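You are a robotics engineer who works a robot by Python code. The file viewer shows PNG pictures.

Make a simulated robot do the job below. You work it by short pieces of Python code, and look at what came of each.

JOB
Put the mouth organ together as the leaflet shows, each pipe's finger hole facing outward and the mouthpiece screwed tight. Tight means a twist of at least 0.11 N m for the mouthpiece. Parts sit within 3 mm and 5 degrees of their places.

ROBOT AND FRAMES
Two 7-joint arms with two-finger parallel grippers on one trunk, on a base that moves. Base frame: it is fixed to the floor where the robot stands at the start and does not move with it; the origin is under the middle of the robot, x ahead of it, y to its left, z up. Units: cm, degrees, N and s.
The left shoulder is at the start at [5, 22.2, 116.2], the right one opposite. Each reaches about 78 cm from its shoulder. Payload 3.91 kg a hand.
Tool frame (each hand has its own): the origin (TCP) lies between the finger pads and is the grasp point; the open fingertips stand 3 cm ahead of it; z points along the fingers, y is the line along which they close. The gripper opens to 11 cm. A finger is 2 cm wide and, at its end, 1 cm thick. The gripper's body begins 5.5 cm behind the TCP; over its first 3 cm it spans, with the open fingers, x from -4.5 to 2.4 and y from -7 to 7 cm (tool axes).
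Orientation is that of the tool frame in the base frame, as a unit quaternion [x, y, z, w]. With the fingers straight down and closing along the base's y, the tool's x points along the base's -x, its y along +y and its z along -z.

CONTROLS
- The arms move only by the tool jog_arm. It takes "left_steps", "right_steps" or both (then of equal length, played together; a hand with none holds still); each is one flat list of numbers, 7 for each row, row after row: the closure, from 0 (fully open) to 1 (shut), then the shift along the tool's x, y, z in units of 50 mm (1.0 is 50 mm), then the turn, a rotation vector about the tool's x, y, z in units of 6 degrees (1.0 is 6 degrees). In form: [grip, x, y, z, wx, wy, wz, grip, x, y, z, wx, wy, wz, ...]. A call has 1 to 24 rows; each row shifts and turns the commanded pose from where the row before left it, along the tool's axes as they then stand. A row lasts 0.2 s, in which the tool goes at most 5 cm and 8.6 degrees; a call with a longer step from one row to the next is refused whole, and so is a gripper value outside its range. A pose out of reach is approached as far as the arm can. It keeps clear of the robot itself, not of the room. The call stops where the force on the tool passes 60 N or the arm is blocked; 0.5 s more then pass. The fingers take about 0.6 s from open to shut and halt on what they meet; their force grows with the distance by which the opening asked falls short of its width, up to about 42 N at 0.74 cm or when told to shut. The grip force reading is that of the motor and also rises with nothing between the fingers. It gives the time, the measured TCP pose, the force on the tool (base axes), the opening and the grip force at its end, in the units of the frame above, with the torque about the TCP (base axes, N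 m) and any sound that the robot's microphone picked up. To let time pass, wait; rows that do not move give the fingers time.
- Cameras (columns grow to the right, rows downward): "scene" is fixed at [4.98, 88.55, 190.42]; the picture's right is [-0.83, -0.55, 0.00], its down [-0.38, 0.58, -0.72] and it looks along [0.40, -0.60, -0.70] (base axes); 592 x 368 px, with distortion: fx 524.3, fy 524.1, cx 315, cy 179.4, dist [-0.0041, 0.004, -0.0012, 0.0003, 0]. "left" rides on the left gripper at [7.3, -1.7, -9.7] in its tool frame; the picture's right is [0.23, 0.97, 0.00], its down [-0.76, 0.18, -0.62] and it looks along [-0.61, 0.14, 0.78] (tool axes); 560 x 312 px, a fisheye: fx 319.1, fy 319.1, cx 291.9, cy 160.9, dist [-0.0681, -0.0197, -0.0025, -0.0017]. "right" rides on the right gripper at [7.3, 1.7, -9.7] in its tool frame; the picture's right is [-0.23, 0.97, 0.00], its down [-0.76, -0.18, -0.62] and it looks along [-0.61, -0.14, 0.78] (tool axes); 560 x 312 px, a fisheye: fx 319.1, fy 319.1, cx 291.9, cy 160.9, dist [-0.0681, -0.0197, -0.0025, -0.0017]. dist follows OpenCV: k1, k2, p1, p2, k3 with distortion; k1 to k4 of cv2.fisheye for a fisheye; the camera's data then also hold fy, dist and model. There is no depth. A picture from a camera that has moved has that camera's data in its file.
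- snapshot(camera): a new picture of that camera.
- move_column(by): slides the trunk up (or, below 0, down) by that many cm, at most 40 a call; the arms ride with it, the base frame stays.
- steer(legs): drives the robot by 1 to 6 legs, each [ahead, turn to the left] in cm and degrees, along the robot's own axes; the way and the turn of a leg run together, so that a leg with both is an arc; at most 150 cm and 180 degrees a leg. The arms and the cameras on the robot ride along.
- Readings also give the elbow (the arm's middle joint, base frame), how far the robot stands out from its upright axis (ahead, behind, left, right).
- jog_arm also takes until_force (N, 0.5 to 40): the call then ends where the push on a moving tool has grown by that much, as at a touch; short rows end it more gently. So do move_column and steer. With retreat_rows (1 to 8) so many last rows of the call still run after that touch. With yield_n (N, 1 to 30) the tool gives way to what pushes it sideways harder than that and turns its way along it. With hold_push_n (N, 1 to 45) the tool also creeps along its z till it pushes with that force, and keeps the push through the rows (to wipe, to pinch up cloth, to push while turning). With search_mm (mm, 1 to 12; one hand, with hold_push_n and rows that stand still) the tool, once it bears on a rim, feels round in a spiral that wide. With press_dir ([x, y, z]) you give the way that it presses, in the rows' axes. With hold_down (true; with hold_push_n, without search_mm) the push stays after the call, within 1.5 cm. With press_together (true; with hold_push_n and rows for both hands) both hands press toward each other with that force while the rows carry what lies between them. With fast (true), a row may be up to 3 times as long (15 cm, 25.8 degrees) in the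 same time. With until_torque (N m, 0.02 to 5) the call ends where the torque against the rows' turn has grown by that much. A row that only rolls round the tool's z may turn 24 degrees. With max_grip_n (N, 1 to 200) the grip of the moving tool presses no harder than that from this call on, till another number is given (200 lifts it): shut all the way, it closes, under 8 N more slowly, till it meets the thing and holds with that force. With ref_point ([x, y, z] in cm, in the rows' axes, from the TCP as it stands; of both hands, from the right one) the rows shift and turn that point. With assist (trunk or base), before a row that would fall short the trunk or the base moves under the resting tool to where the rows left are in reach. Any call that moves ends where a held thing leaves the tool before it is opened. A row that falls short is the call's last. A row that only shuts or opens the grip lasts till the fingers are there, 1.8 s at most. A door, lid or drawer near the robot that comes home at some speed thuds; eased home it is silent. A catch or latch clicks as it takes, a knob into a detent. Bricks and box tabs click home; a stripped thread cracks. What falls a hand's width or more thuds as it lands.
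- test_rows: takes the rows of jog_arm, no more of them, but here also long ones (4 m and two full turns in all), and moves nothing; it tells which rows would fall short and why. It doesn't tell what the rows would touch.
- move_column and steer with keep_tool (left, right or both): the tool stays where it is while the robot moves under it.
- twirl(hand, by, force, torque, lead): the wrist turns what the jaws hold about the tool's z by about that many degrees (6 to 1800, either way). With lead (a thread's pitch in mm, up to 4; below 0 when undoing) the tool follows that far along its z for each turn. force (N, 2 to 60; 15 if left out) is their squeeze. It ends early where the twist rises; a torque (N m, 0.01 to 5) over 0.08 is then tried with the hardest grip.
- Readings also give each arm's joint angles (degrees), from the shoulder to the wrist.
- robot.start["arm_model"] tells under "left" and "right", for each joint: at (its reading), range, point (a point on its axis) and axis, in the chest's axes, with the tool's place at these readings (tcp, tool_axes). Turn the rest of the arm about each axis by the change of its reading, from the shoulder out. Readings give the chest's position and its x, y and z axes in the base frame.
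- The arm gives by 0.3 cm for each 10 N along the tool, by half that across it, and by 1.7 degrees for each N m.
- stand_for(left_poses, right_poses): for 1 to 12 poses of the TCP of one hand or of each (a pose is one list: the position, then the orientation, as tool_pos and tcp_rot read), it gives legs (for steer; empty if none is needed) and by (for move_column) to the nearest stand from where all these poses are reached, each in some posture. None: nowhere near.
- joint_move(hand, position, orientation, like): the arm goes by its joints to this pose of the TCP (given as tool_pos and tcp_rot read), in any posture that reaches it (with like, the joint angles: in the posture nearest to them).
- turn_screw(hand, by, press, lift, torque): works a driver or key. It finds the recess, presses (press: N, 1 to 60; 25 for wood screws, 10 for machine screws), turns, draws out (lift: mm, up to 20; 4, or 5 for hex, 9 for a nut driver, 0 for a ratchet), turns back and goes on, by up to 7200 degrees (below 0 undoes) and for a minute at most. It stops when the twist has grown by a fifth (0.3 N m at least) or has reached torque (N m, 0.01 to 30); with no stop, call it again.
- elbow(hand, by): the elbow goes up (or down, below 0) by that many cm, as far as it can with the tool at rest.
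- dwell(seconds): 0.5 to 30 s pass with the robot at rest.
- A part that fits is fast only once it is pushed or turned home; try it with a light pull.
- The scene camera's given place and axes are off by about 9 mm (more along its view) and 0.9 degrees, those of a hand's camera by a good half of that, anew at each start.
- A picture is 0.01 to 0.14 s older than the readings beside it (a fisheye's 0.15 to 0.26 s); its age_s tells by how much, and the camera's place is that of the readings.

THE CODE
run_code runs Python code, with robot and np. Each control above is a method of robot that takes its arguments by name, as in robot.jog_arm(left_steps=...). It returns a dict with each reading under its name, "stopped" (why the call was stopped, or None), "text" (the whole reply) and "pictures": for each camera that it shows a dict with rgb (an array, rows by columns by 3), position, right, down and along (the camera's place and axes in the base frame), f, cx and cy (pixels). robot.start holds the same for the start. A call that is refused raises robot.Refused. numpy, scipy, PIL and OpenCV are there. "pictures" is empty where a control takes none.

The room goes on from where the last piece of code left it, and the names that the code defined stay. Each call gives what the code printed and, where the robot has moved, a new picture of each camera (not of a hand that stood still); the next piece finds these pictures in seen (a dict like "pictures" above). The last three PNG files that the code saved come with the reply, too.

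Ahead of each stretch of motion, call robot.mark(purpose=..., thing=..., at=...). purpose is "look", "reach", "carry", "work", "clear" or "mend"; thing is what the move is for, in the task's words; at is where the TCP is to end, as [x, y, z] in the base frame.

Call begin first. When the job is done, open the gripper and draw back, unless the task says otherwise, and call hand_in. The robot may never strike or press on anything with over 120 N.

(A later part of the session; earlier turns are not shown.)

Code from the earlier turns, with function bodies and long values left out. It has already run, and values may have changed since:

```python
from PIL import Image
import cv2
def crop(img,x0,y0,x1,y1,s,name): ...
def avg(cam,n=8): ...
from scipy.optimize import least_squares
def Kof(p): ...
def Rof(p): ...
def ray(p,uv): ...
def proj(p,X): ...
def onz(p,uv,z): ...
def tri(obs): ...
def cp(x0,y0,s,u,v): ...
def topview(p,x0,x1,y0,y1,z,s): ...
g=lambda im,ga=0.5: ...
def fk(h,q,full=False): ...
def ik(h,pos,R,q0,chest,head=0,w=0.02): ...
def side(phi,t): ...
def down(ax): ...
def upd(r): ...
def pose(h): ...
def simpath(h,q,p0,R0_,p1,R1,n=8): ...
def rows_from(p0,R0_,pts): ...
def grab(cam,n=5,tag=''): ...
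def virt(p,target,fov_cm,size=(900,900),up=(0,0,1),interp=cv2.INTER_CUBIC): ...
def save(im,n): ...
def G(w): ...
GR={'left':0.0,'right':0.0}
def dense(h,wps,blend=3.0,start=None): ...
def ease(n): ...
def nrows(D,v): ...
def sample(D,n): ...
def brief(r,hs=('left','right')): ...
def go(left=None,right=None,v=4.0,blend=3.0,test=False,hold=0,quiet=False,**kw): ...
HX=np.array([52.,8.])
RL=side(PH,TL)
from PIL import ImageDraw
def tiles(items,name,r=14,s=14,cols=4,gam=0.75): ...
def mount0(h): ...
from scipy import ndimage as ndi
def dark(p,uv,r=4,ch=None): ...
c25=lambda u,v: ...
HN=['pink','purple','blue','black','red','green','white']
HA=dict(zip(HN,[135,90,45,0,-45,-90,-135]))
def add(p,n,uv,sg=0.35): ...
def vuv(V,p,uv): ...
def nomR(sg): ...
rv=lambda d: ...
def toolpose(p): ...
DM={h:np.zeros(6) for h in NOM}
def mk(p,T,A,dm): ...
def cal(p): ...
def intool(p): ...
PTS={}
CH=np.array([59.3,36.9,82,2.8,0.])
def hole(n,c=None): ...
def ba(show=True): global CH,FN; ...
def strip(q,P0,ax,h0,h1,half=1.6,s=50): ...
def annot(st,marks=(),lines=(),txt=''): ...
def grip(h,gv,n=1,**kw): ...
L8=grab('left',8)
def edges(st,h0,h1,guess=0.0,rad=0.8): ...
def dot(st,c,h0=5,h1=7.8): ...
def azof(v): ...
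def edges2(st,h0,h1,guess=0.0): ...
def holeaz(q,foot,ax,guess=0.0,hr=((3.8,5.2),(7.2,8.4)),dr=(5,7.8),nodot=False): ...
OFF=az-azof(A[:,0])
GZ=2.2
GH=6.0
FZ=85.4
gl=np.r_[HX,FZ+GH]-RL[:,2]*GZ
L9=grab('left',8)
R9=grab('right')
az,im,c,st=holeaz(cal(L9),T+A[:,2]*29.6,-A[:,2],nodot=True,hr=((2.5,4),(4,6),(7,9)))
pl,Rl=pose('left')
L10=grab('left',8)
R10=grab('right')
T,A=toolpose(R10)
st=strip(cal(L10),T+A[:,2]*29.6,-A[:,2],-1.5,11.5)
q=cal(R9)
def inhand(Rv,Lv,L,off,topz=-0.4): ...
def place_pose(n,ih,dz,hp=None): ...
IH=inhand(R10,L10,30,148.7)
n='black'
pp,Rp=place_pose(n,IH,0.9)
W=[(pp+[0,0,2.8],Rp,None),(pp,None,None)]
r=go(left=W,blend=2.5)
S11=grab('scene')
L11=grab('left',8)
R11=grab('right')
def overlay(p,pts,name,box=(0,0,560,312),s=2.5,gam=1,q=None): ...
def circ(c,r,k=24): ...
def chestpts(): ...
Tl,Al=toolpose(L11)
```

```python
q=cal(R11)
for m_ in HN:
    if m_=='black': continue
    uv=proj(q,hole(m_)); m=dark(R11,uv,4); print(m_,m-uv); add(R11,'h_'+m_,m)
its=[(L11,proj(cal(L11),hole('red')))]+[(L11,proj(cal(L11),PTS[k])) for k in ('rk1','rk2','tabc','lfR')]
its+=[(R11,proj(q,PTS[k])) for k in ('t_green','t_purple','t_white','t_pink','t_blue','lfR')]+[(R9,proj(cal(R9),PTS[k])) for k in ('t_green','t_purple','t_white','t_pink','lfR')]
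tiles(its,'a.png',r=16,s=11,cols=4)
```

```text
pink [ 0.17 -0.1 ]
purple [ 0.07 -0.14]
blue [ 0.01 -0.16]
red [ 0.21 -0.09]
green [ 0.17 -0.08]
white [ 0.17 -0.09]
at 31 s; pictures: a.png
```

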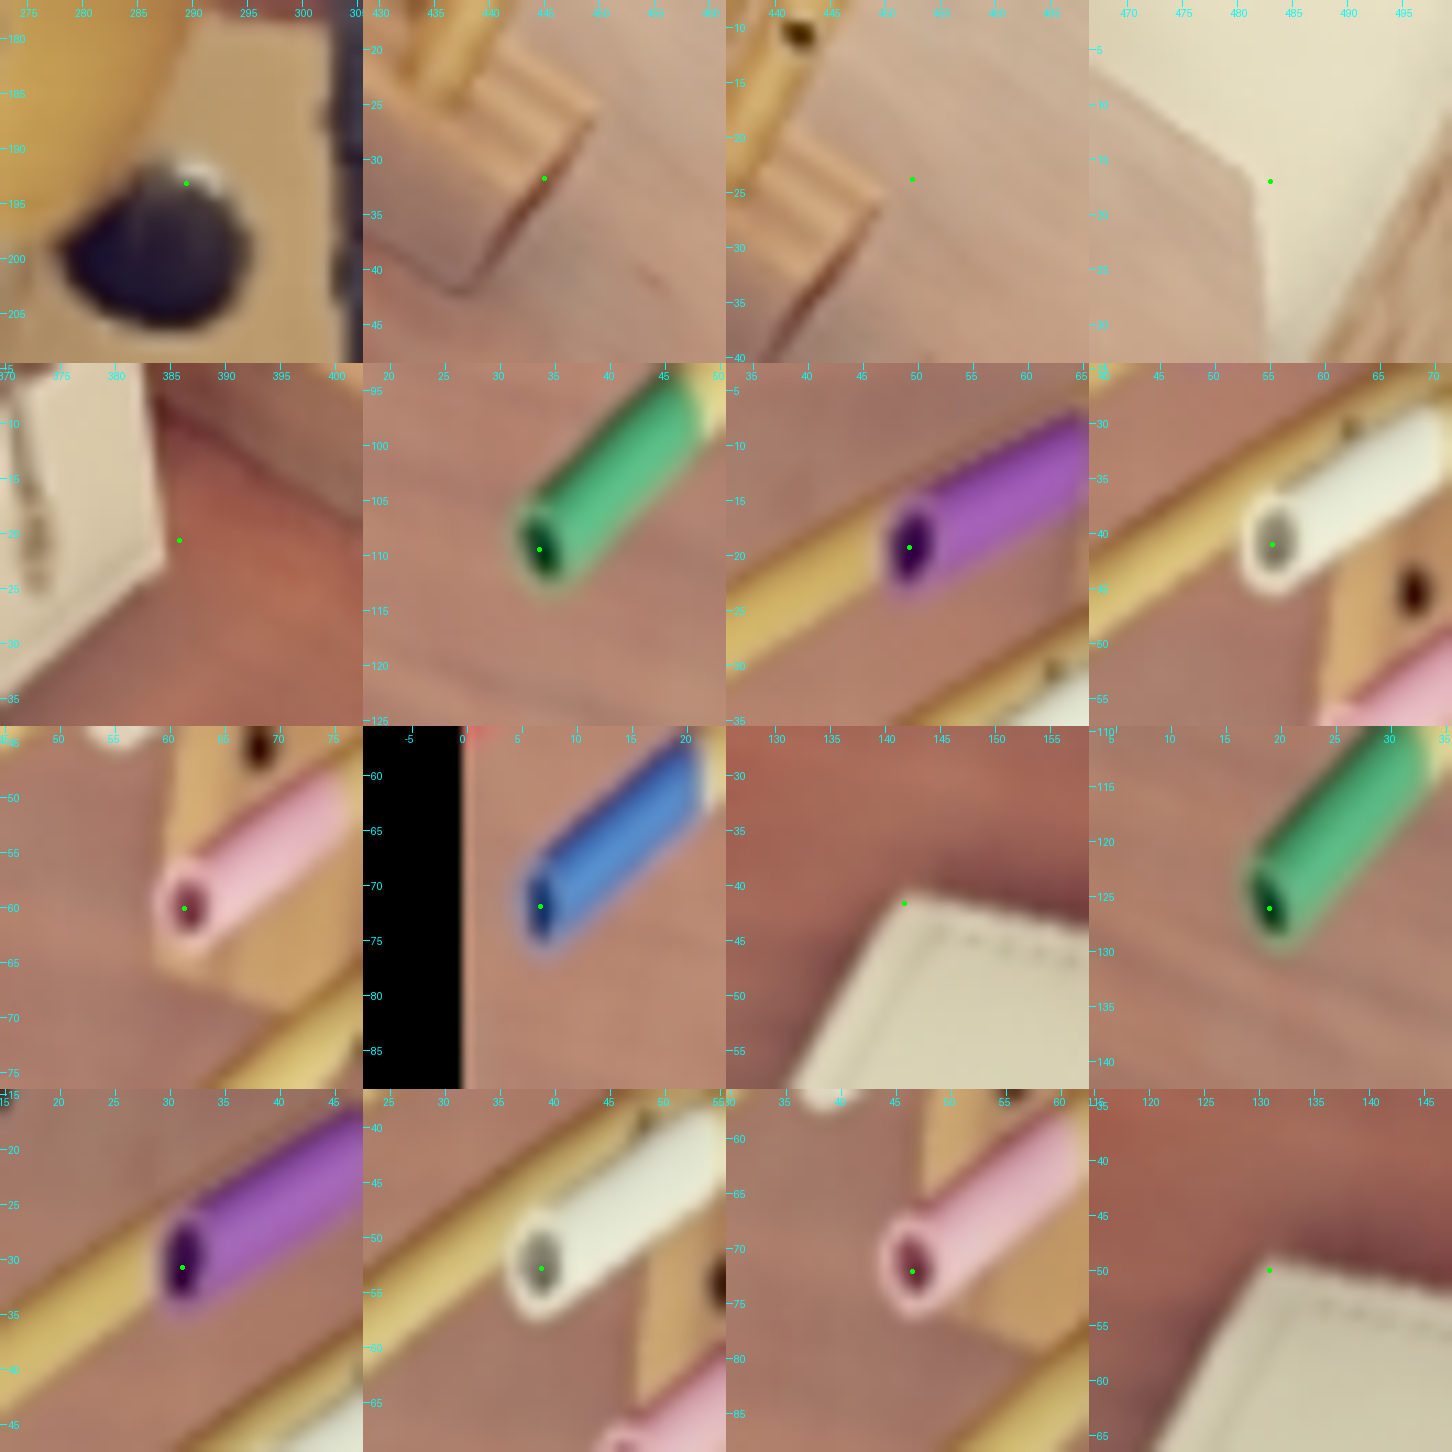

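```python
add(L11,'h_red',(286.5,198.5),.35); add(L11,'rk1',(442.8,33.5),.6); add(L11,'rk2',(450.2,25.3),.6); add(L11,'tabc',(481.3,17.2),1); add(L11,'lfR',(384.6,22.6),.7)
for p,ns in ((R11,('green','purple','white','pink','blue')),(R9,('green','purple','white','pink'))):
    q=cal(p)
    for k in ns:
        uv=proj(q,PTS['t_'+k]); m=dark(p,uv,4); print(k,m-uv,end='; '); add(p,'t_'+k,m,.35)
ba()
def rel(Lv,ih,n):
    q=cal(Lv); f=q['T']+q['A']@ih['foot']; a=q['A']@ih['ax']
    print('foot - socket',f-hole(n),'lean',np.degrees(a[:2]),'hole az err',azof(q['A']@ih['hd'])-HA[n]-CH[4]); return f-hole(n)
d=rel(L11,IH,'black')
save(np.hstack([annot(strip(cal(v),hole('black'),[0,0,1],-2,14),lines=(-.8,0,.8)) for v in (L11,S11,R11)]),'b.png')
```

```text
green [ 0.08 -0.01]; purple [ 0.19 -0.1 ]; white [ 0.3  -0.17]; pink [ 0.5  -0.04]; blue [-0.15  0.42]; green [-0.19 -0.26]; purple [ 0.08 -0.54]; white [ 0.05 -0.32]; pink [ 0.2  -0.45]; 0 scene rms 0.24 [0. 0. 0. 0. 0. 0.] []
1 left rms 0.76 [-0.   -0.02  0.01 -0.02 -0.01 -0.05] [('lfR', array([-2.1, -0.5]))]
2 right rms 0.58 [-0.   -0.01 -0.   -0.01 -0.   -0.02] []
3 left rms 0.26 [-0.07  0.03 -0.03  0.01  0.06  0.09] []
4 right rms 0.18 [-0.02 -0.04 -0.03 -0.07  0.06 -0.06] []
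6 left rms 0.17 [ 0.05  0.01 -0.01  0.03 -0.07  0.01] []
7 right rms 0.21 [ 0.02 -0.    0.01 -0.01 -0.04  0.01] []
9 left rms 0.12 [ 0.1  -0.02  0.   -0.02 -0.09 -0.15] []
12 right rms 0.18 [-0.01  0.03 -0.    0.02  0.02  0.  ] []
14 left rms 0.47 [-0.03  0.04 -0.    0.03  0.05  0.02] []
15 right rms 0.06 [ 0.04 -0.    0.01 -0.    0.    0.02] []
24 right rms 0.07 [-0.04  0.02 -0.01  0.02  0.08  0.14] []
29 left rms 0.41 [ 0.   -0.04  0.07 -0.19  0.01 -0.1 ] []
30 right rms 0.07 [-0.01  0.    0.02  0.02 -0.   -0.02] []
f [ 0.31 -0.03] f [ 0.1  -0.35] f [-0.68 -0.04] f [-0.23  0.64] f [ 0.16 -0.12] f [0.02 0.38] f [ 0.03 -0.12] f [0.07 0.12] f [-0.14  0.19] f [-0.19 -0.55] f [0.55 0.44] T [ 0.4 -0.9] T [-0.34 -1.09] T [-0.94  0.02] T [-0.13  0.42] 
DM {'left': array([ 0.26, -0.06,  0.41, -0.48,  0.41, -0.35]), 'right': array([-0.42, -0.33,  0.71, -0.2 ,  0.41, -0.05]), 'scene': array([-0.52,  0.35, -0.07, -0.07, -0.02,  0.03])} 
sd [0.05 0.03 0.11 0.07 0.11 0.08 0.04 0.03 0.11 0.08 0.09 0.07 0.43 0.33 0.48 0.16 0.19 0.1 ] 
CH [59.01 36.95 81.63  2.8  -0.17] [0.05 0.08 0.07 0.01 0.23] FN [3.01 0.98 0.12] [0.1  0.02 0.02]
foot - socket [-0.11 -0.33  1.19] lean [-0.02  0.4 ] hole az err 0.09233204291398542
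at 31 s; pictures: b.png
```

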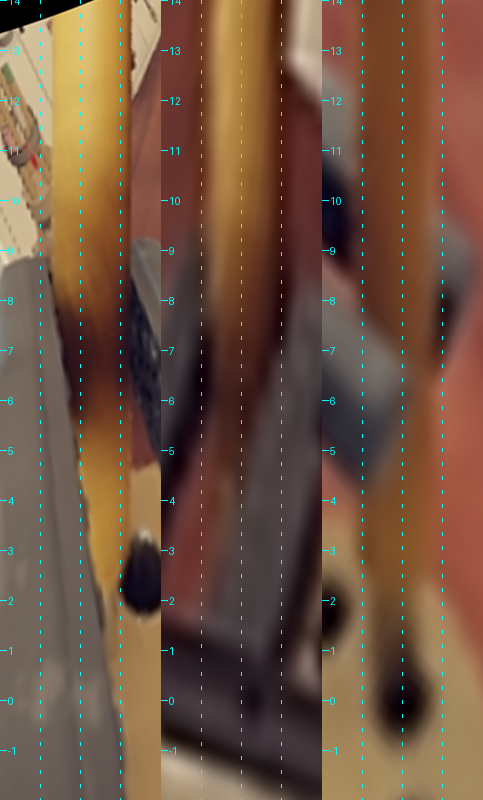

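```python
def nudge(h,ds,gv=None,rot=None,**kw):
    """ds: list of base-frame shifts, one per row"""
    p,R=pose(h); gv=GR[h] if gv is None else gv; rows=[]
    for i,d in enumerate(ds):
        w=R.T@np.array(rot[i])/6 if rot is not None and i<len(rot) else np.zeros(3)
        rows+=[gv]+(R.T@np.array(d,float)/5).tolist()+w.tolist()
    r=upd(robot.jog_arm(**{h+'_steps':rows},**kw)); GR[h]=gv; brief(r,[h]); return r
def footnow(ih,n):
    p,R=pose('left'); f=p+R@ih['foot']-hole(n); print('   foot-socket',f,'lean',np.degrees((R@ih['ax'])[:2])); return f
r=nudge('left',[[-d[0],-d[1],-0.4],[0,0,-.3]]+[[0,0,-.2]]*8,until_force=4)
footnow(IH,'black')
```

```text
t 32.4 stopped: stopped in row 4 (left hand): the force on the tool changed by as much as was asked; the commanded pose now lies on the row's line, as far along as the tool got | sound: []
  left [60.86, 38.88, 88.66] F [0.4, 0.5, -0.9] T [-0.01, -0.03, 0.03] w 1.44 24.9 q [27.1, 67.8, -61.2, 62.0, -5.7, 65.7, -124.0]
   foot-socket [0.13 0.   0.43] lean [0.   0.08]
at 32 s; pictures: scene, left
```

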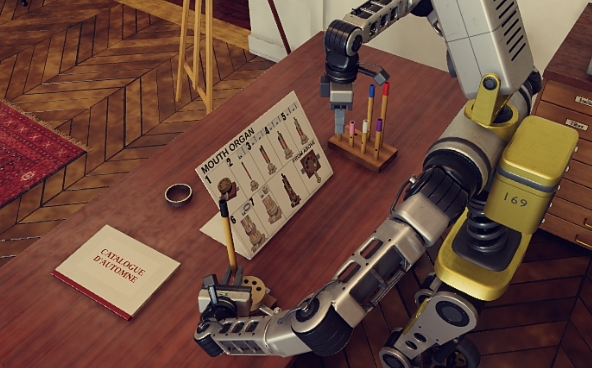

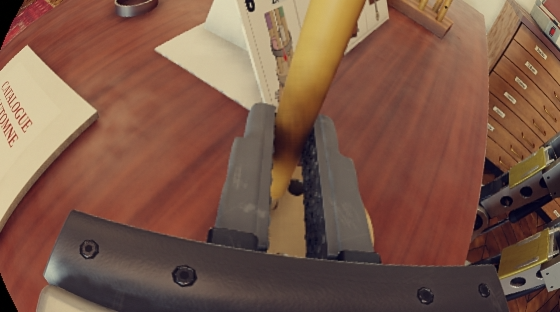

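```python
S12=grab('scene'); L12=grab('left',8); R12=grab('right',8)
tiles([(L12,proj(cal(L12),hole('red')))]+[(L12,proj(cal(L12),PTS[k])) for k in ('rk1','rk2','tabc','lfR')]+[(L12,proj(cal(L12),hole('black')),'',proj(cal(L12),circ(hole('black'),.58,16)))],'a.png',r=16,s=14,cols=3)
save(np.hstack([annot(strip(cal(v),hole('black'),[0,0,1],-2,10),lines=(-.8,0,.8)) for v in (L12,R12)]),'b.png')
save(virt(cal(R12),hole('black'),14)['rgb'],'c.png')
d=rel(L12,IH,'black')
```

```text
foot - socket [0.15 0.09 0.47] lean [0.02 0.08] hole az err 0.13170103926375484
at 32 s; pictures: a.png, b.png, c.png
```

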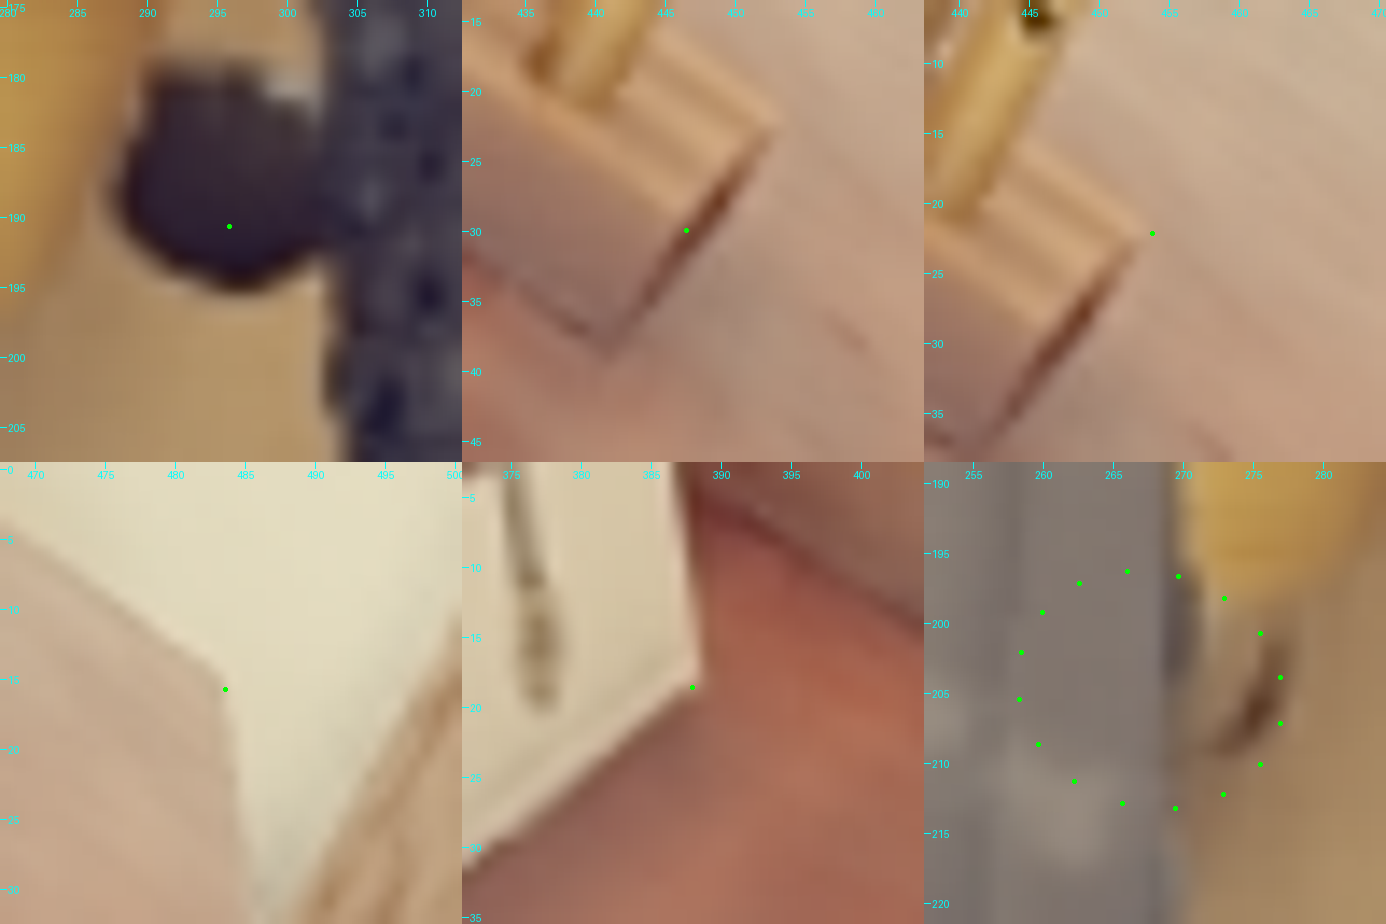

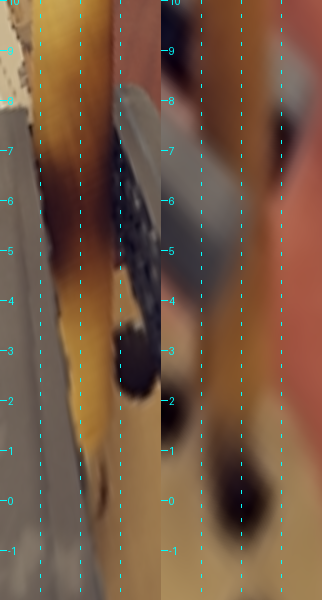

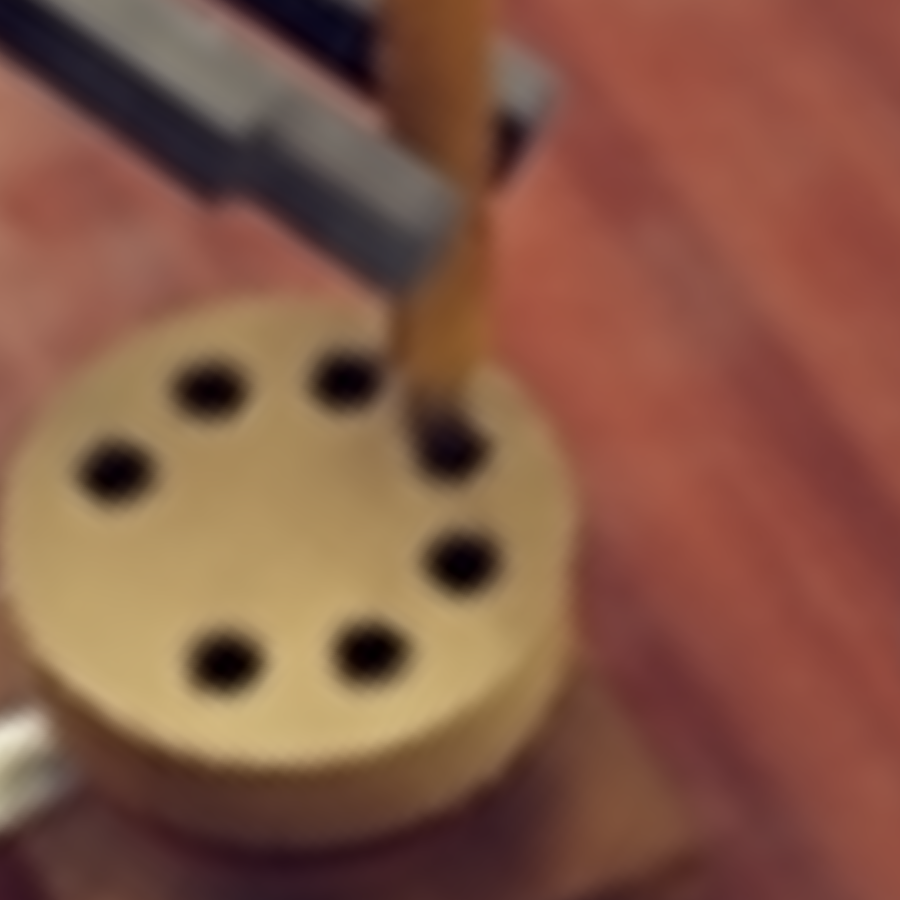

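```python
def socket_from(Lv,ih,uv,m,n,hs):
    q=cal(Lv); f=q['T']+q['A']@ih['foot']
    for h in hs:
        X=onz(q,uv,f[2]-h)+hole(n)-hole(m); print('  if foot %.2f above: foot-socket'%h,(f-X)[:2],'socket',X)
socket_from(L11,IH,(286.5,198.5),'red','black',(0.7,0.9,1.1,1.3))
socket_from(L12,IH,(296.3,186.8),'red','black',(-0.1,0.1,0.3,0.5))
for v in (L11,L12): print(v['lpose'][0],toolpose(v)[0],v['position'])
# foot in tool frame from the hand-over picture
q=cal(L9); T,A=toolpose(R9)
f9=T+A[:,2]*29.6
overlay(L9,np.vstack([circ(f9+[0,0,2],.8),circ(f9+[0,0,.2],.55),circ(f9,.4)]),'a.png',box=(240,165,295,220),s=16)
print(r['text'])
```

```text
if foot 0.70 above: foot-socket [-0.04 -0.64] socket [61.74 37.25 82.12]
  if foot 0.90 above: foot-socket [-0.07 -0.52] socket [61.77 37.13 81.92]
  if foot 1.10 above: foot-socket [-0.09 -0.39] socket [61.79 37.   81.72]
  if foot 1.30 above: foot-socket [-0.12 -0.27] socket [61.82 36.88 81.52]
  if foot -0.10 above: foot-socket [ 0.09 -0.03] socket [61.87 37.06 82.2 ]
  if foot 0.10 above: foot-socket [0.06 0.1 ] socket [61.89 36.93 82.  ]
  if foot 0.30 above: foot-socket [0.04 0.23] socket [61.92 36.8  81.8 ]
  if foot 0.50 above: foot-socket [0.01 0.37] socket [61.94 36.66 81.6 ]
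[60.61 38.69 89.26] [60.62 38.62 89.33] [58.46 45.92 99.  ]
[60.86 38.88 88.66] [60.88 38.96 88.7 ] [58.75 46.39 98.35]
time: 32.4
left_tool_pos: [60.86, 38.88, 88.66]
left_tcp_rot: [0.686, -0.402, 0.523, 0.307]
left_ft_force: [0.4, 0.5, -0.9]
left_ft_torque: [-0.01, -0.03, 0.03]
left_grip_width: 1.44
left_grip_force: 24.9
left_joint angles: [27.1, 67.8, -61.2, 62.0, -5.7, 65.7, -124.0]
left_elbow: [29.75, 49.07, 111.32]
right_tool_pos: [51.93, 7.77, 119.84]
right_tcp_rot: [-0.277, 0.961, 0.0, 0.002]
right_ft_force: [0.0, -0.9, -0.4]
right_ft_torque: [0.0, 0.02, -0.01]
right_grip_width: 3.61
right_grip_force: 0.1
right_joint angles: [122.8, 1.1, -93.2, 88.1, 122.6, -88.8, 53.5]
right_elbow: [48.03, -20.74, 138.29]
left joints allow a turn about the tool's z of: [50.0, -310.0]
trunk travel left (down, up): [-46.4, 1.8]
robot x, y, heading: [18.1, 0.23, 0.0]
stands out: [46.0, 29.3, 60.1, 29.3]
chest position: [17.87, -0.06, 122.21]
chest axes: [[1.0, -0.0017, 0.0001], [0.0017, 1.0, 0.0001], [-0.0001, -0.0001, 1.0]]
stopped in row 4 (left hand): the force on the tool changed by as much as was asked; the commanded pose now lies on the row's line, as far along as the tool got
at 32 s; pictures: a.png
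```

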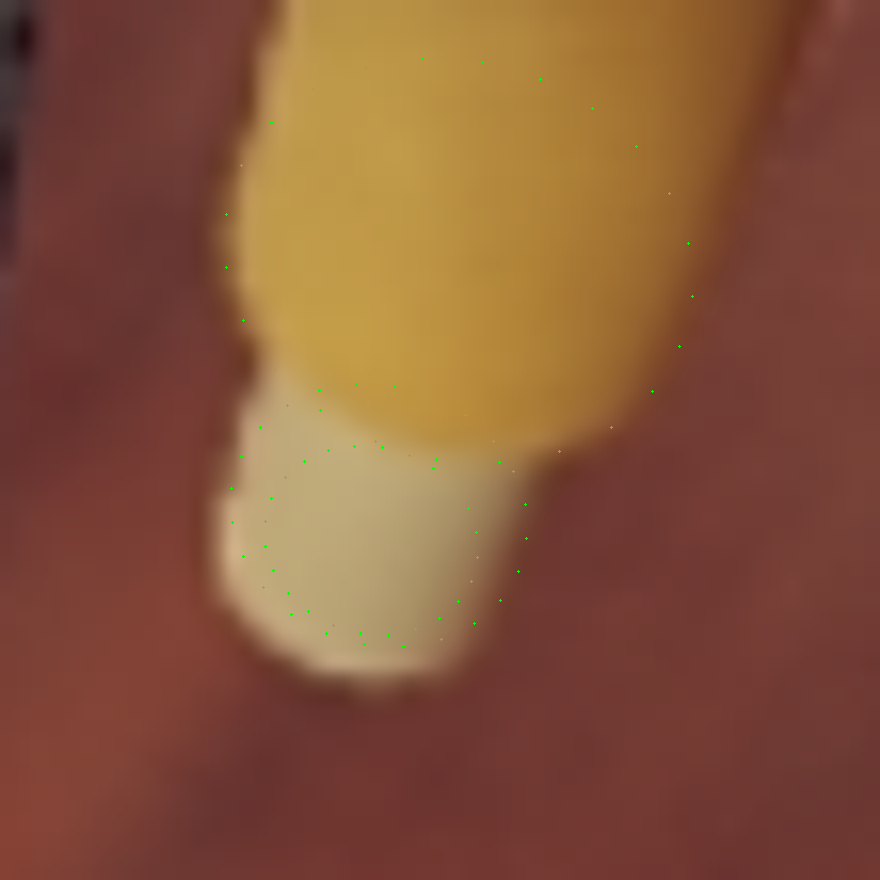

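```python
def gray(p): return np.clip(p['rgb'].mean(2),0,255).astype(np.uint8)
def track(p0,p1,pts,win=11):
    a=np.float32(pts).reshape(-1,1,2)
    b,s,e=cv2.calcOpticalFlowPyrLK(gray(p0),gray(p1),a,None,winSize=(win,win),maxLevel=2,criteria=(3,50,0.001))
    return b.reshape(-1,2).astype(float)
pts=[(152,58),(95,123),(26,53),(113,10),(130,22),(155,8),(442,33),(384,22),(202,36),(243,12),(274,62),(481,17),(455,238),(497,128)]
b=track(L11,L12,pts); print(np.c_[pts,b-np.array(pts)])
q=cal(L11)
zs=[74.2,75.8,75.8,76,74.5,75,77,74.4,74.2,None,None,74,None,None]
X=[];U=[]
for uv,bb,z in zip(pts,b,zs):
    if z: X.append(onz(q,uv,z));U.append(bb)
X.append(onz(q,(286.5,198.5),81.8));U.append((296.3,186.8))
X=np.array(X);U=np.array(U)
s=least_squares(lambda d:(proj(mk(L12,q['T']+d[:3],rv(d[3:])@q['A'],DM['left']),X)-U).ravel(),np.zeros(6)); print(s.x,s.fun)
s=least_squares(lambda d:(proj(mk(L12,q['T']+d[:3],rv(d[3:])@q['A'],DM['left']),X[:-1])-U[:-1]).ravel(),np.zeros(6)); print(s.x,s.fun)
pts=[(440,131),(455,124),(497,132),(487,102),(485,165)]; print(track(R11,R12,pts,9)-pts)
pts=[(224,199),(226,213),(211,279),(252,288)]; print(track(S11,S12,pts,7)-pts)
for v in (R11,S11): print([proj(cal(v),q['T']+e)-proj(cal(v),q['T']) for e in np.eye(3)])
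save(np.hstack([virt(cal(v),hole('black')+[0,0,3],12,(700,900))['rgb'] for v in (R11,R12)]),'a.png')
save(cv2.resize(128+3*(L12['rgb']-L11['rgb'])[:260,200:400],None,fx=4,fy=4),'b.png')
```

```text
[[152.    58.     2.7   -8.33]
 [ 95.   123.     0.72  -9.51]
 [ 26.    53.     0.88  -6.7 ]
 [113.    10.     2.03  -7.34]
 [130.    22.     2.45  -7.23]
 [155.     8.     2.38 -13.13]
 [442.    33.     3.75  -4.47]
 [384.    22.     3.82  -4.89]
 [202.    36.     4.3   -7.99]
 [243.    12.     6.47 -12.49]
 [274.    62.     5.74 -10.07]
 [481.    17.     2.4   -1.93]
 [455.   238.     8.11  -5.57]
 [497.   128.     7.42   3.  ]]
[ 0.24  0.29 -1.19  0.27  0.29  0.08] [ 0.01 -0.89  0.15 -0.56 -0.23 -1.1   0.17 -0.77 -0.1  -1.06  0.39  5.12  0.09 -0.08  0.25 -0.49 -0.72 -0.6  -0.19 -0.6   0.07  0.57]
[ 0.39  0.21 -0.96  0.47  0.7   0.07] [-0.01 -0.62  0.27  0.53 -0.46 -1.29  0.07 -1.16 -0.17 -1.34  0.37  4.75  0.18  0.27  0.37 -0.39 -0.69 -0.5  -0.08 -0.69]
[[-0.67 -1.36]
 [-1.19 -1.44]
 [-1.71 -1.43]
 [-1.55 -0.99]
 [-1.36 -1.84]]
[[-0.97  2.56]
 [-1.53  2.48]
 [-1.73  2.06]
 [-1.5   2.39]]
[array([-3.03,  4.66]), array([4.03, 1.83]), array([2.3 , 3.43])]
[array([-3.29, -1.94]), array([-2.77,  2.94]), array([-0.46, -2.55])]
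at 32 s; pictures: a.png, b.png
```

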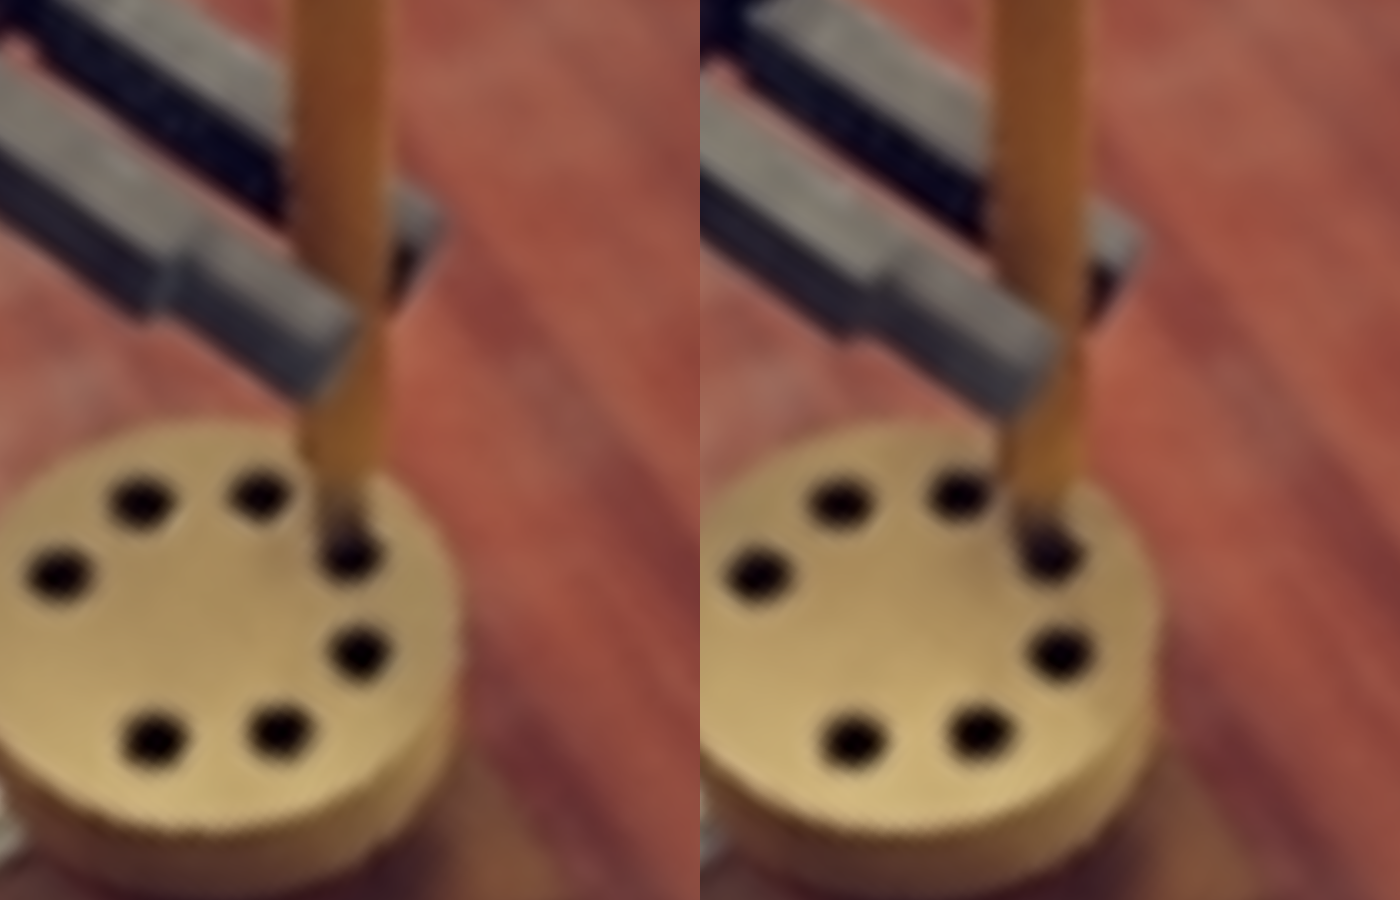

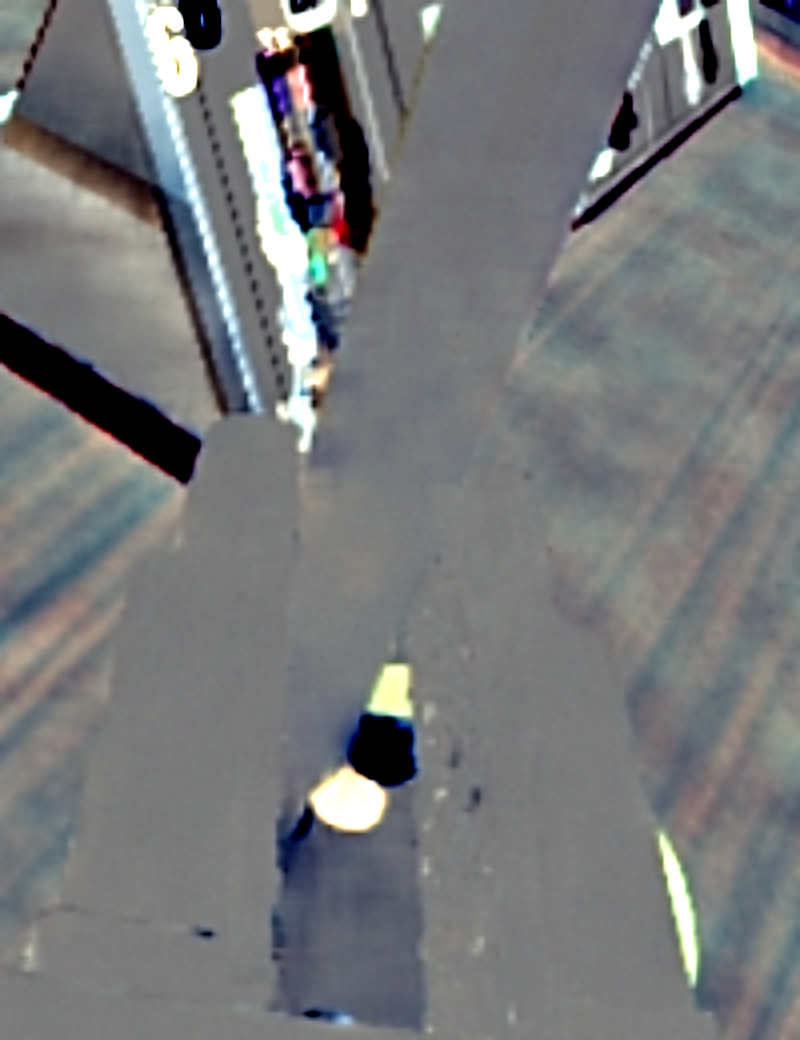

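```python
r=nudge('left',[[-0.02,-0.2,0]]+[[0,0,-.12]]*4+[[0,0,-.25]]*4,until_force=5)
footnow(IH,'black')
L13=grab('left',8); R13=grab('right',8)
tiles([(L13,proj(cal(L13),hole('red'))),(L13,proj(cal(L13),hole('black')))],'a.png',r=20,s=14,cols=2)
save(np.hstack([virt(cal(v),hole('black')+[0,0,3],12,(700,900))['rgb'] for v in (R12,R13)]),'b.png')
```

```text
t 33.8 stopped: stopped in row 4 (left hand): the force on the tool changed by as much as was asked; the commanded pose now lies on the row's line, as far along as the tool got | sound: []
  left [60.75, 38.83, 88.76] F [-0.1, 0.3, 0.8] T [-0.01, -0.02, -0.01] w 1.44 24.6 q [26.6, 68.1, -61.0, 63.0, -5.5, 65.2, -124.3]
   foot-socket [ 0.02 -0.05  0.53] lean [0.   0.08]
at 34 s; pictures: scene, a.png, b.png
```

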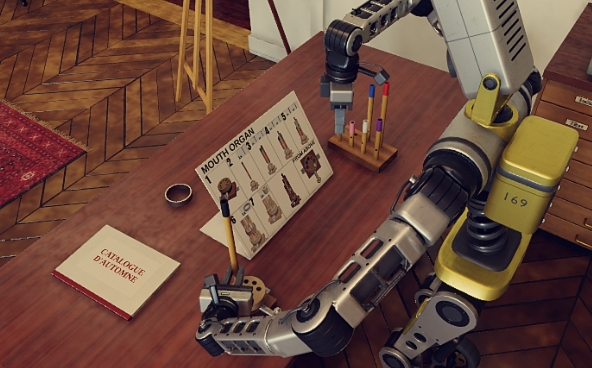

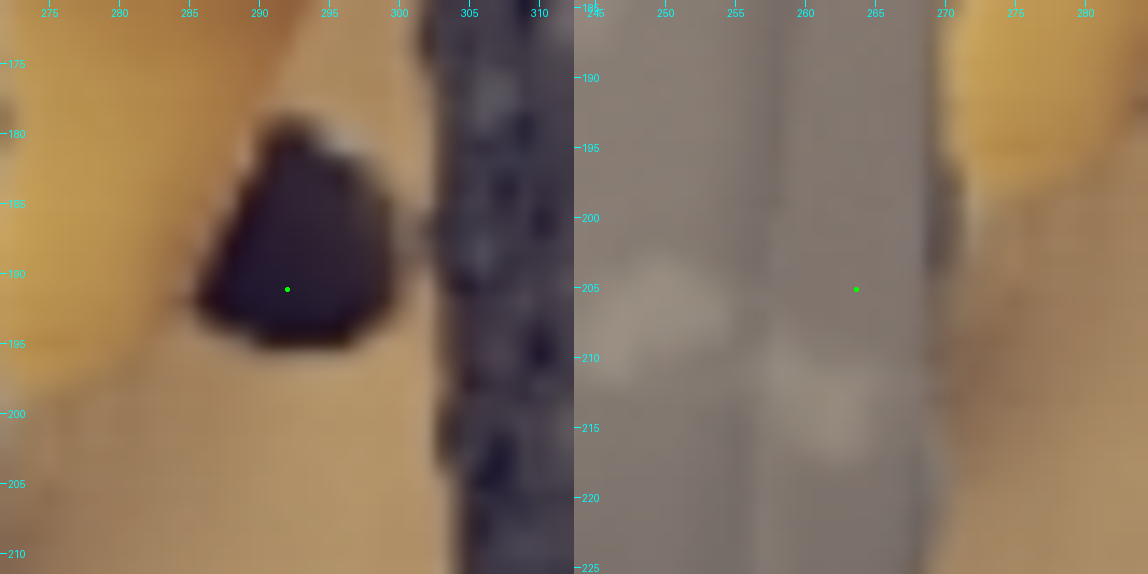

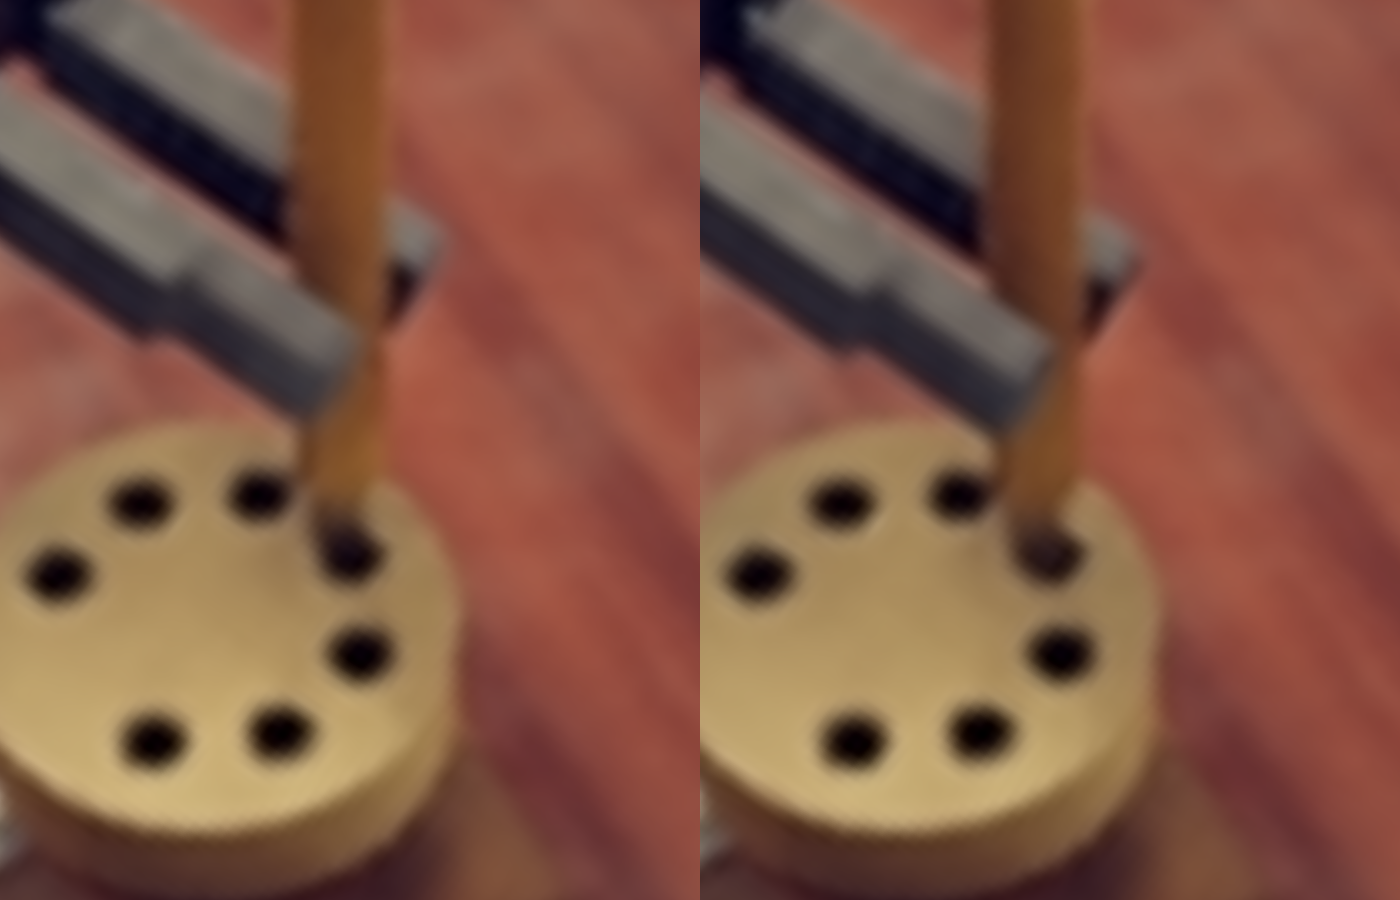

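```python
robot.mark(purpose='work',thing='black pipe',at=(pose('left')[0]-[0,0,2.1]).tolist())
p,R=pose('left')
r=upd(robot.jog_arm(left_steps=[1,0,0,0,0,0,0]*2,hold_push_n=15,search_mm=4,press_dir=(R.T@[0,0,-1.]).tolist(),max_grip_n=200))
print(r['text']); footnow(IH,'black')
L14=grab('left',8); R14=grab('right',8); S14=grab('scene')
tiles([(L14,proj(cal(L14),hole('red'))),(L14,proj(cal(L14),hole('black')))],'a.png',r=20,s=14,cols=2)
save(np.hstack([virt(cal(v),hole('black')+[0,0,3],12,(700,900))['rgb'] for v in (R13,R14)]),'b.png')
save(cv2.resize(128+3*(L14['rgb']-L13['rgb'])[:260,200:400],None,fx=4,fy=4),'c.png')
```

```text
time: 38.3
left_tool_pos: [60.96, 38.76, 86.32]
left_tcp_rot: [0.676, -0.398, 0.535, 0.314]
left_ft_force: [-1.1, -0.1, 2.1]
left_mean force: [-1.05, 0.61, 6.87]
left_ft_torque: [-0.02, 0.02, -0.02]
left_grip_width: 1.43
left_grip_force: 41.9
left_joint angles: [26.3, 62.1, -60.2, 54.2, -6.1, 70.0, -126.6]
left_elbow: [30.54, 47.95, 108.58]
right_tool_pos: [51.91, 7.76, 119.86]
right_tcp_rot: [-0.277, 0.961, 0.0, 0.002]
right_ft_force: [-0.9, 0.0, 0.2]
right_mean force: [-0.05, 0.01, 0.0]
right_ft_torque: [0.03, -0.03, -0.02]
right_grip_width: 3.61
right_grip_force: 0.0
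right_joint angles: [122.9, 1.1, -93.2, 88.1, 122.6, -88.9, 53.5]
right_elbow: [48.03, -20.33, 138.31]
left joints allow a turn about the tool's z of: [50.0, -310.0]
the left tool went since the first touch: [0.23, -0.08, -2.37]
trunk travel left (down, up): [-46.4, 1.8]
robot x, y, heading: [18.1, 0.23, 0.0]
stands out: [46.0, 29.3, 60.1, 29.3]
chest position: [17.84, -0.08, 122.2]
chest axes: [[1.0, -0.0017, 0.0003], [0.0017, 1.0, 0.0003], [-0.0003, -0.0003, 1.0]]
stopped in row 2 (left hand): it sank and bears again, or is held from two sides; the commanded pose is now the measured one
   foot-socket [ 0.35 -0.31 -1.82] lean [-1.07  1.78]
at 38 s; pictures: scene, left, a.png, b.png, c.png
```

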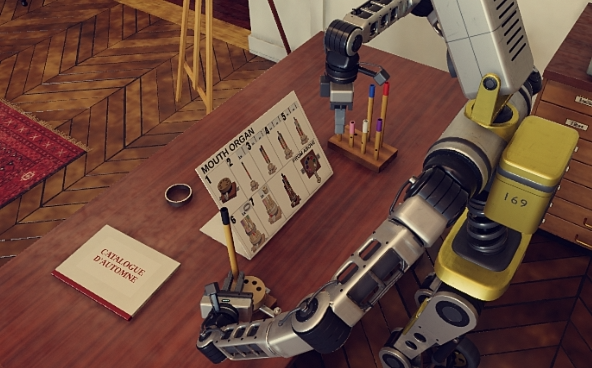

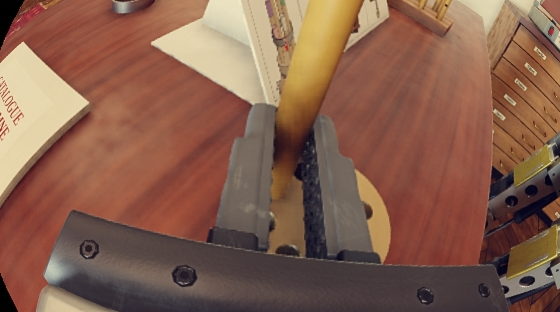

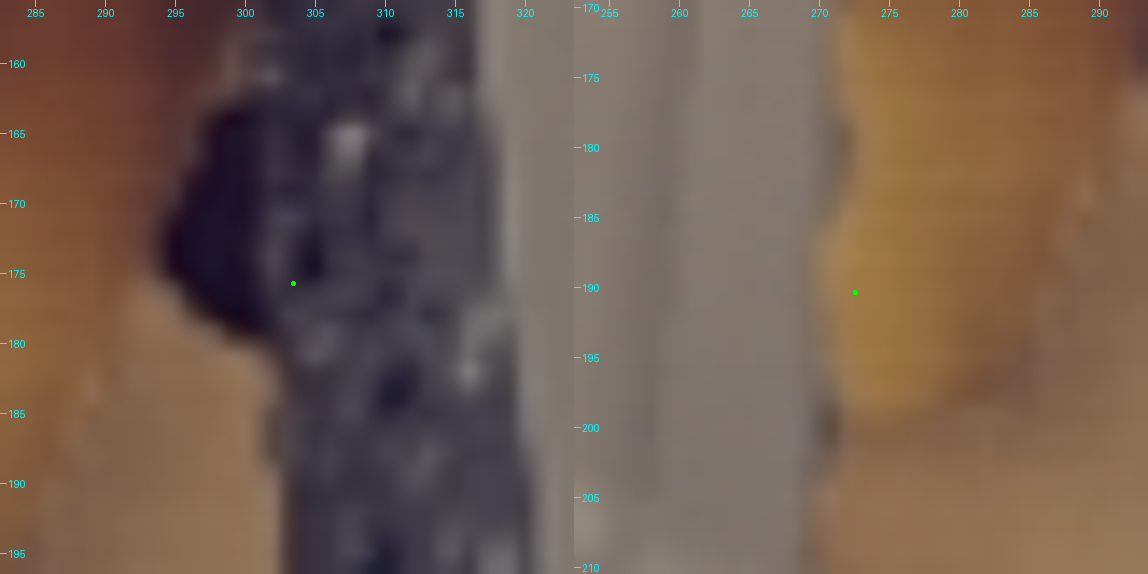

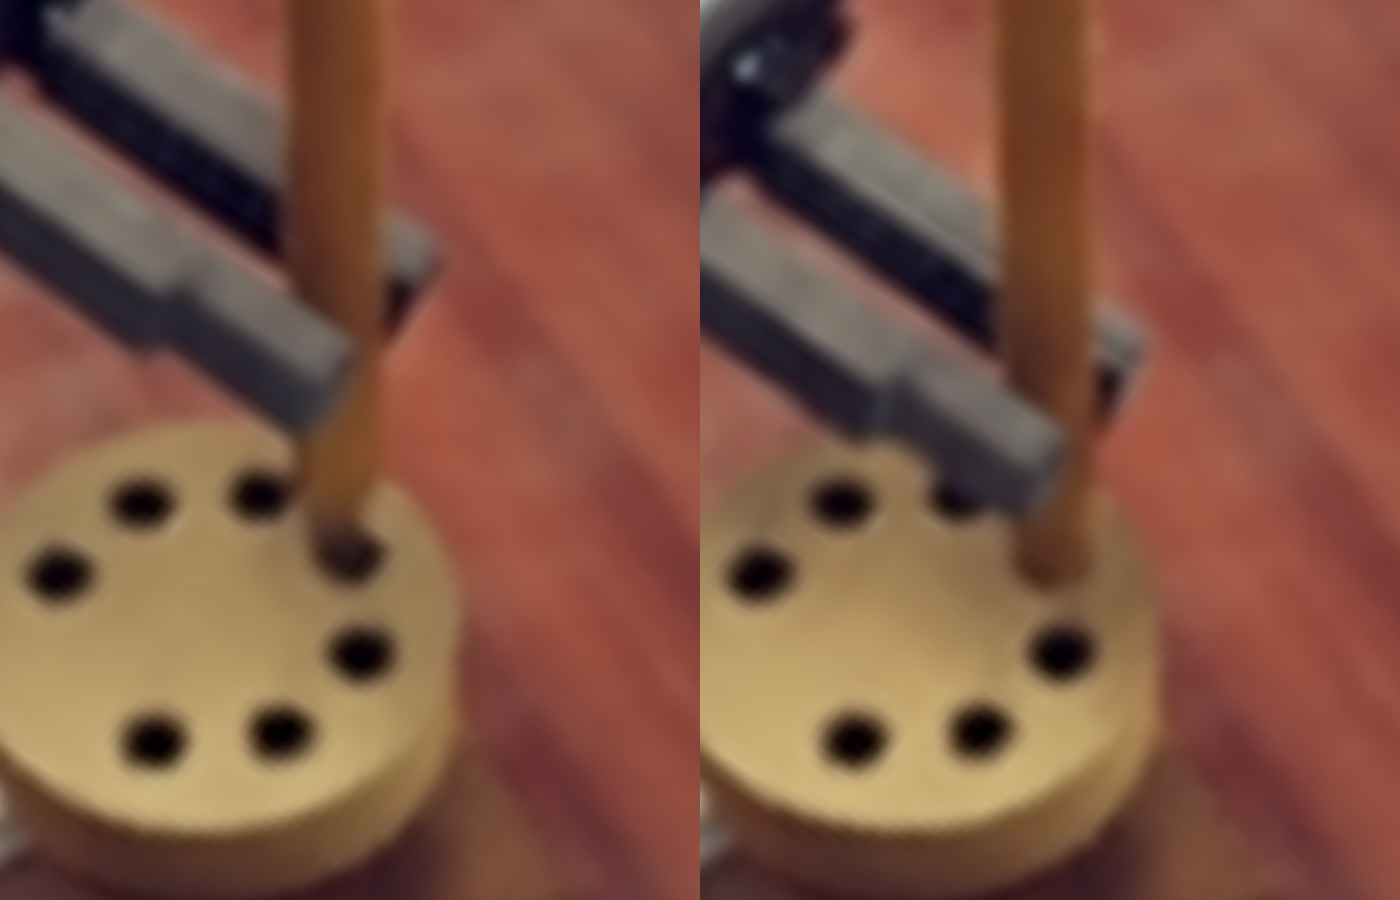

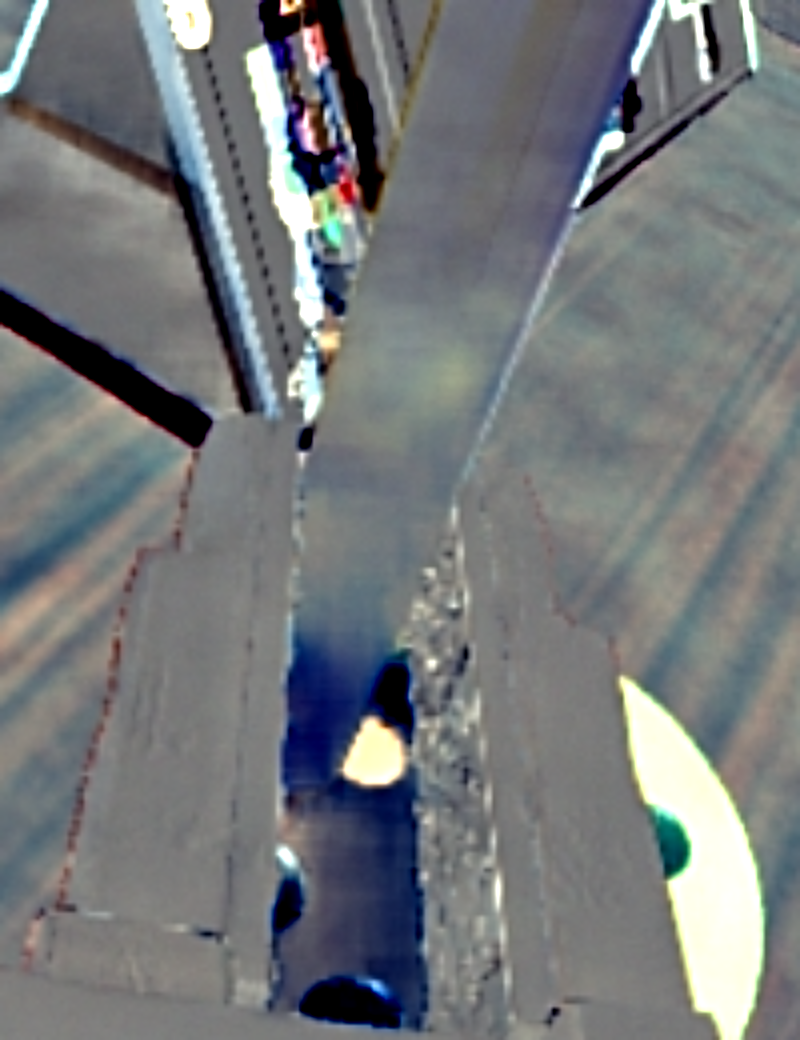

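```python
r=nudge('left',[[0,0,.06]]*2+[[0,0,0]]*4); print(r['text']); footnow(IH,'black')
L15=grab('left',8); S15=grab('scene')
save(cv2.resize(128+3*(L15['rgb']-L14['rgb'])[:260,200:400],None,fx=3,fy=3),'c.png')
```

```text
t 39.6 stopped: None | sound: []
  left [60.95, 38.76, 86.32] F [0.0, 0.8, 0.4] T [0.01, 0.01, 0.0] w 1.43 41.7 q [26.2, 62.4, -60.2, 54.6, -6.1, 69.6, -126.6]
time: 39.6
left_tool_pos: [60.95, 38.76, 86.32]
left_tcp_rot: [0.677, -0.398, 0.534, 0.313]
left_ft_force: [0.0, 0.8, 0.4]
left_mean force: [0.06, -0.25, 0.06]
left_ft_torque: [0.01, 0.01, 0.0]
left_grip_width: 1.43
left_grip_force: 41.7
left_joint angles: [26.2, 62.4, -60.2, 54.6, -6.1, 69.6, -126.6]
left_elbow: [30.75, 47.49, 108.72]
right_tool_pos: [51.93, 7.78, 119.83]
right_tcp_rot: [-0.277, 0.961, 0.0, 0.002]
right_ft_force: [0.8, -1.7, 0.3]
right_mean force: [0.22, 0.21, -0.29]
right_ft_torque: [-0.03, 0.02, -0.01]
right_grip_width: 3.61
right_grip_force: 0.0
right_joint angles: [122.8, 1.1, -93.2, 88.2, 122.6, -88.8, 53.5]
right_elbow: [47.84, -20.99, 138.19]
left joints allow a turn about the tool's z of: [50.0, -310.0]
trunk travel left (down, up): [-46.4, 1.8]
robot x, y, heading: [18.09, 0.23, 0.0]
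stands out: [46.0, 29.3, 60.1, 29.3]
chest position: [17.87, -0.05, 122.22]
chest axes: [[1.0, -0.0017, 0.0], [0.0017, 1.0, 0.0], [0.0, 0.0, 1.0]]
   foot-socket [ 0.33 -0.29 -1.83] lean [-0.98  1.61]
at 40 s; pictures: scene, c.png
```

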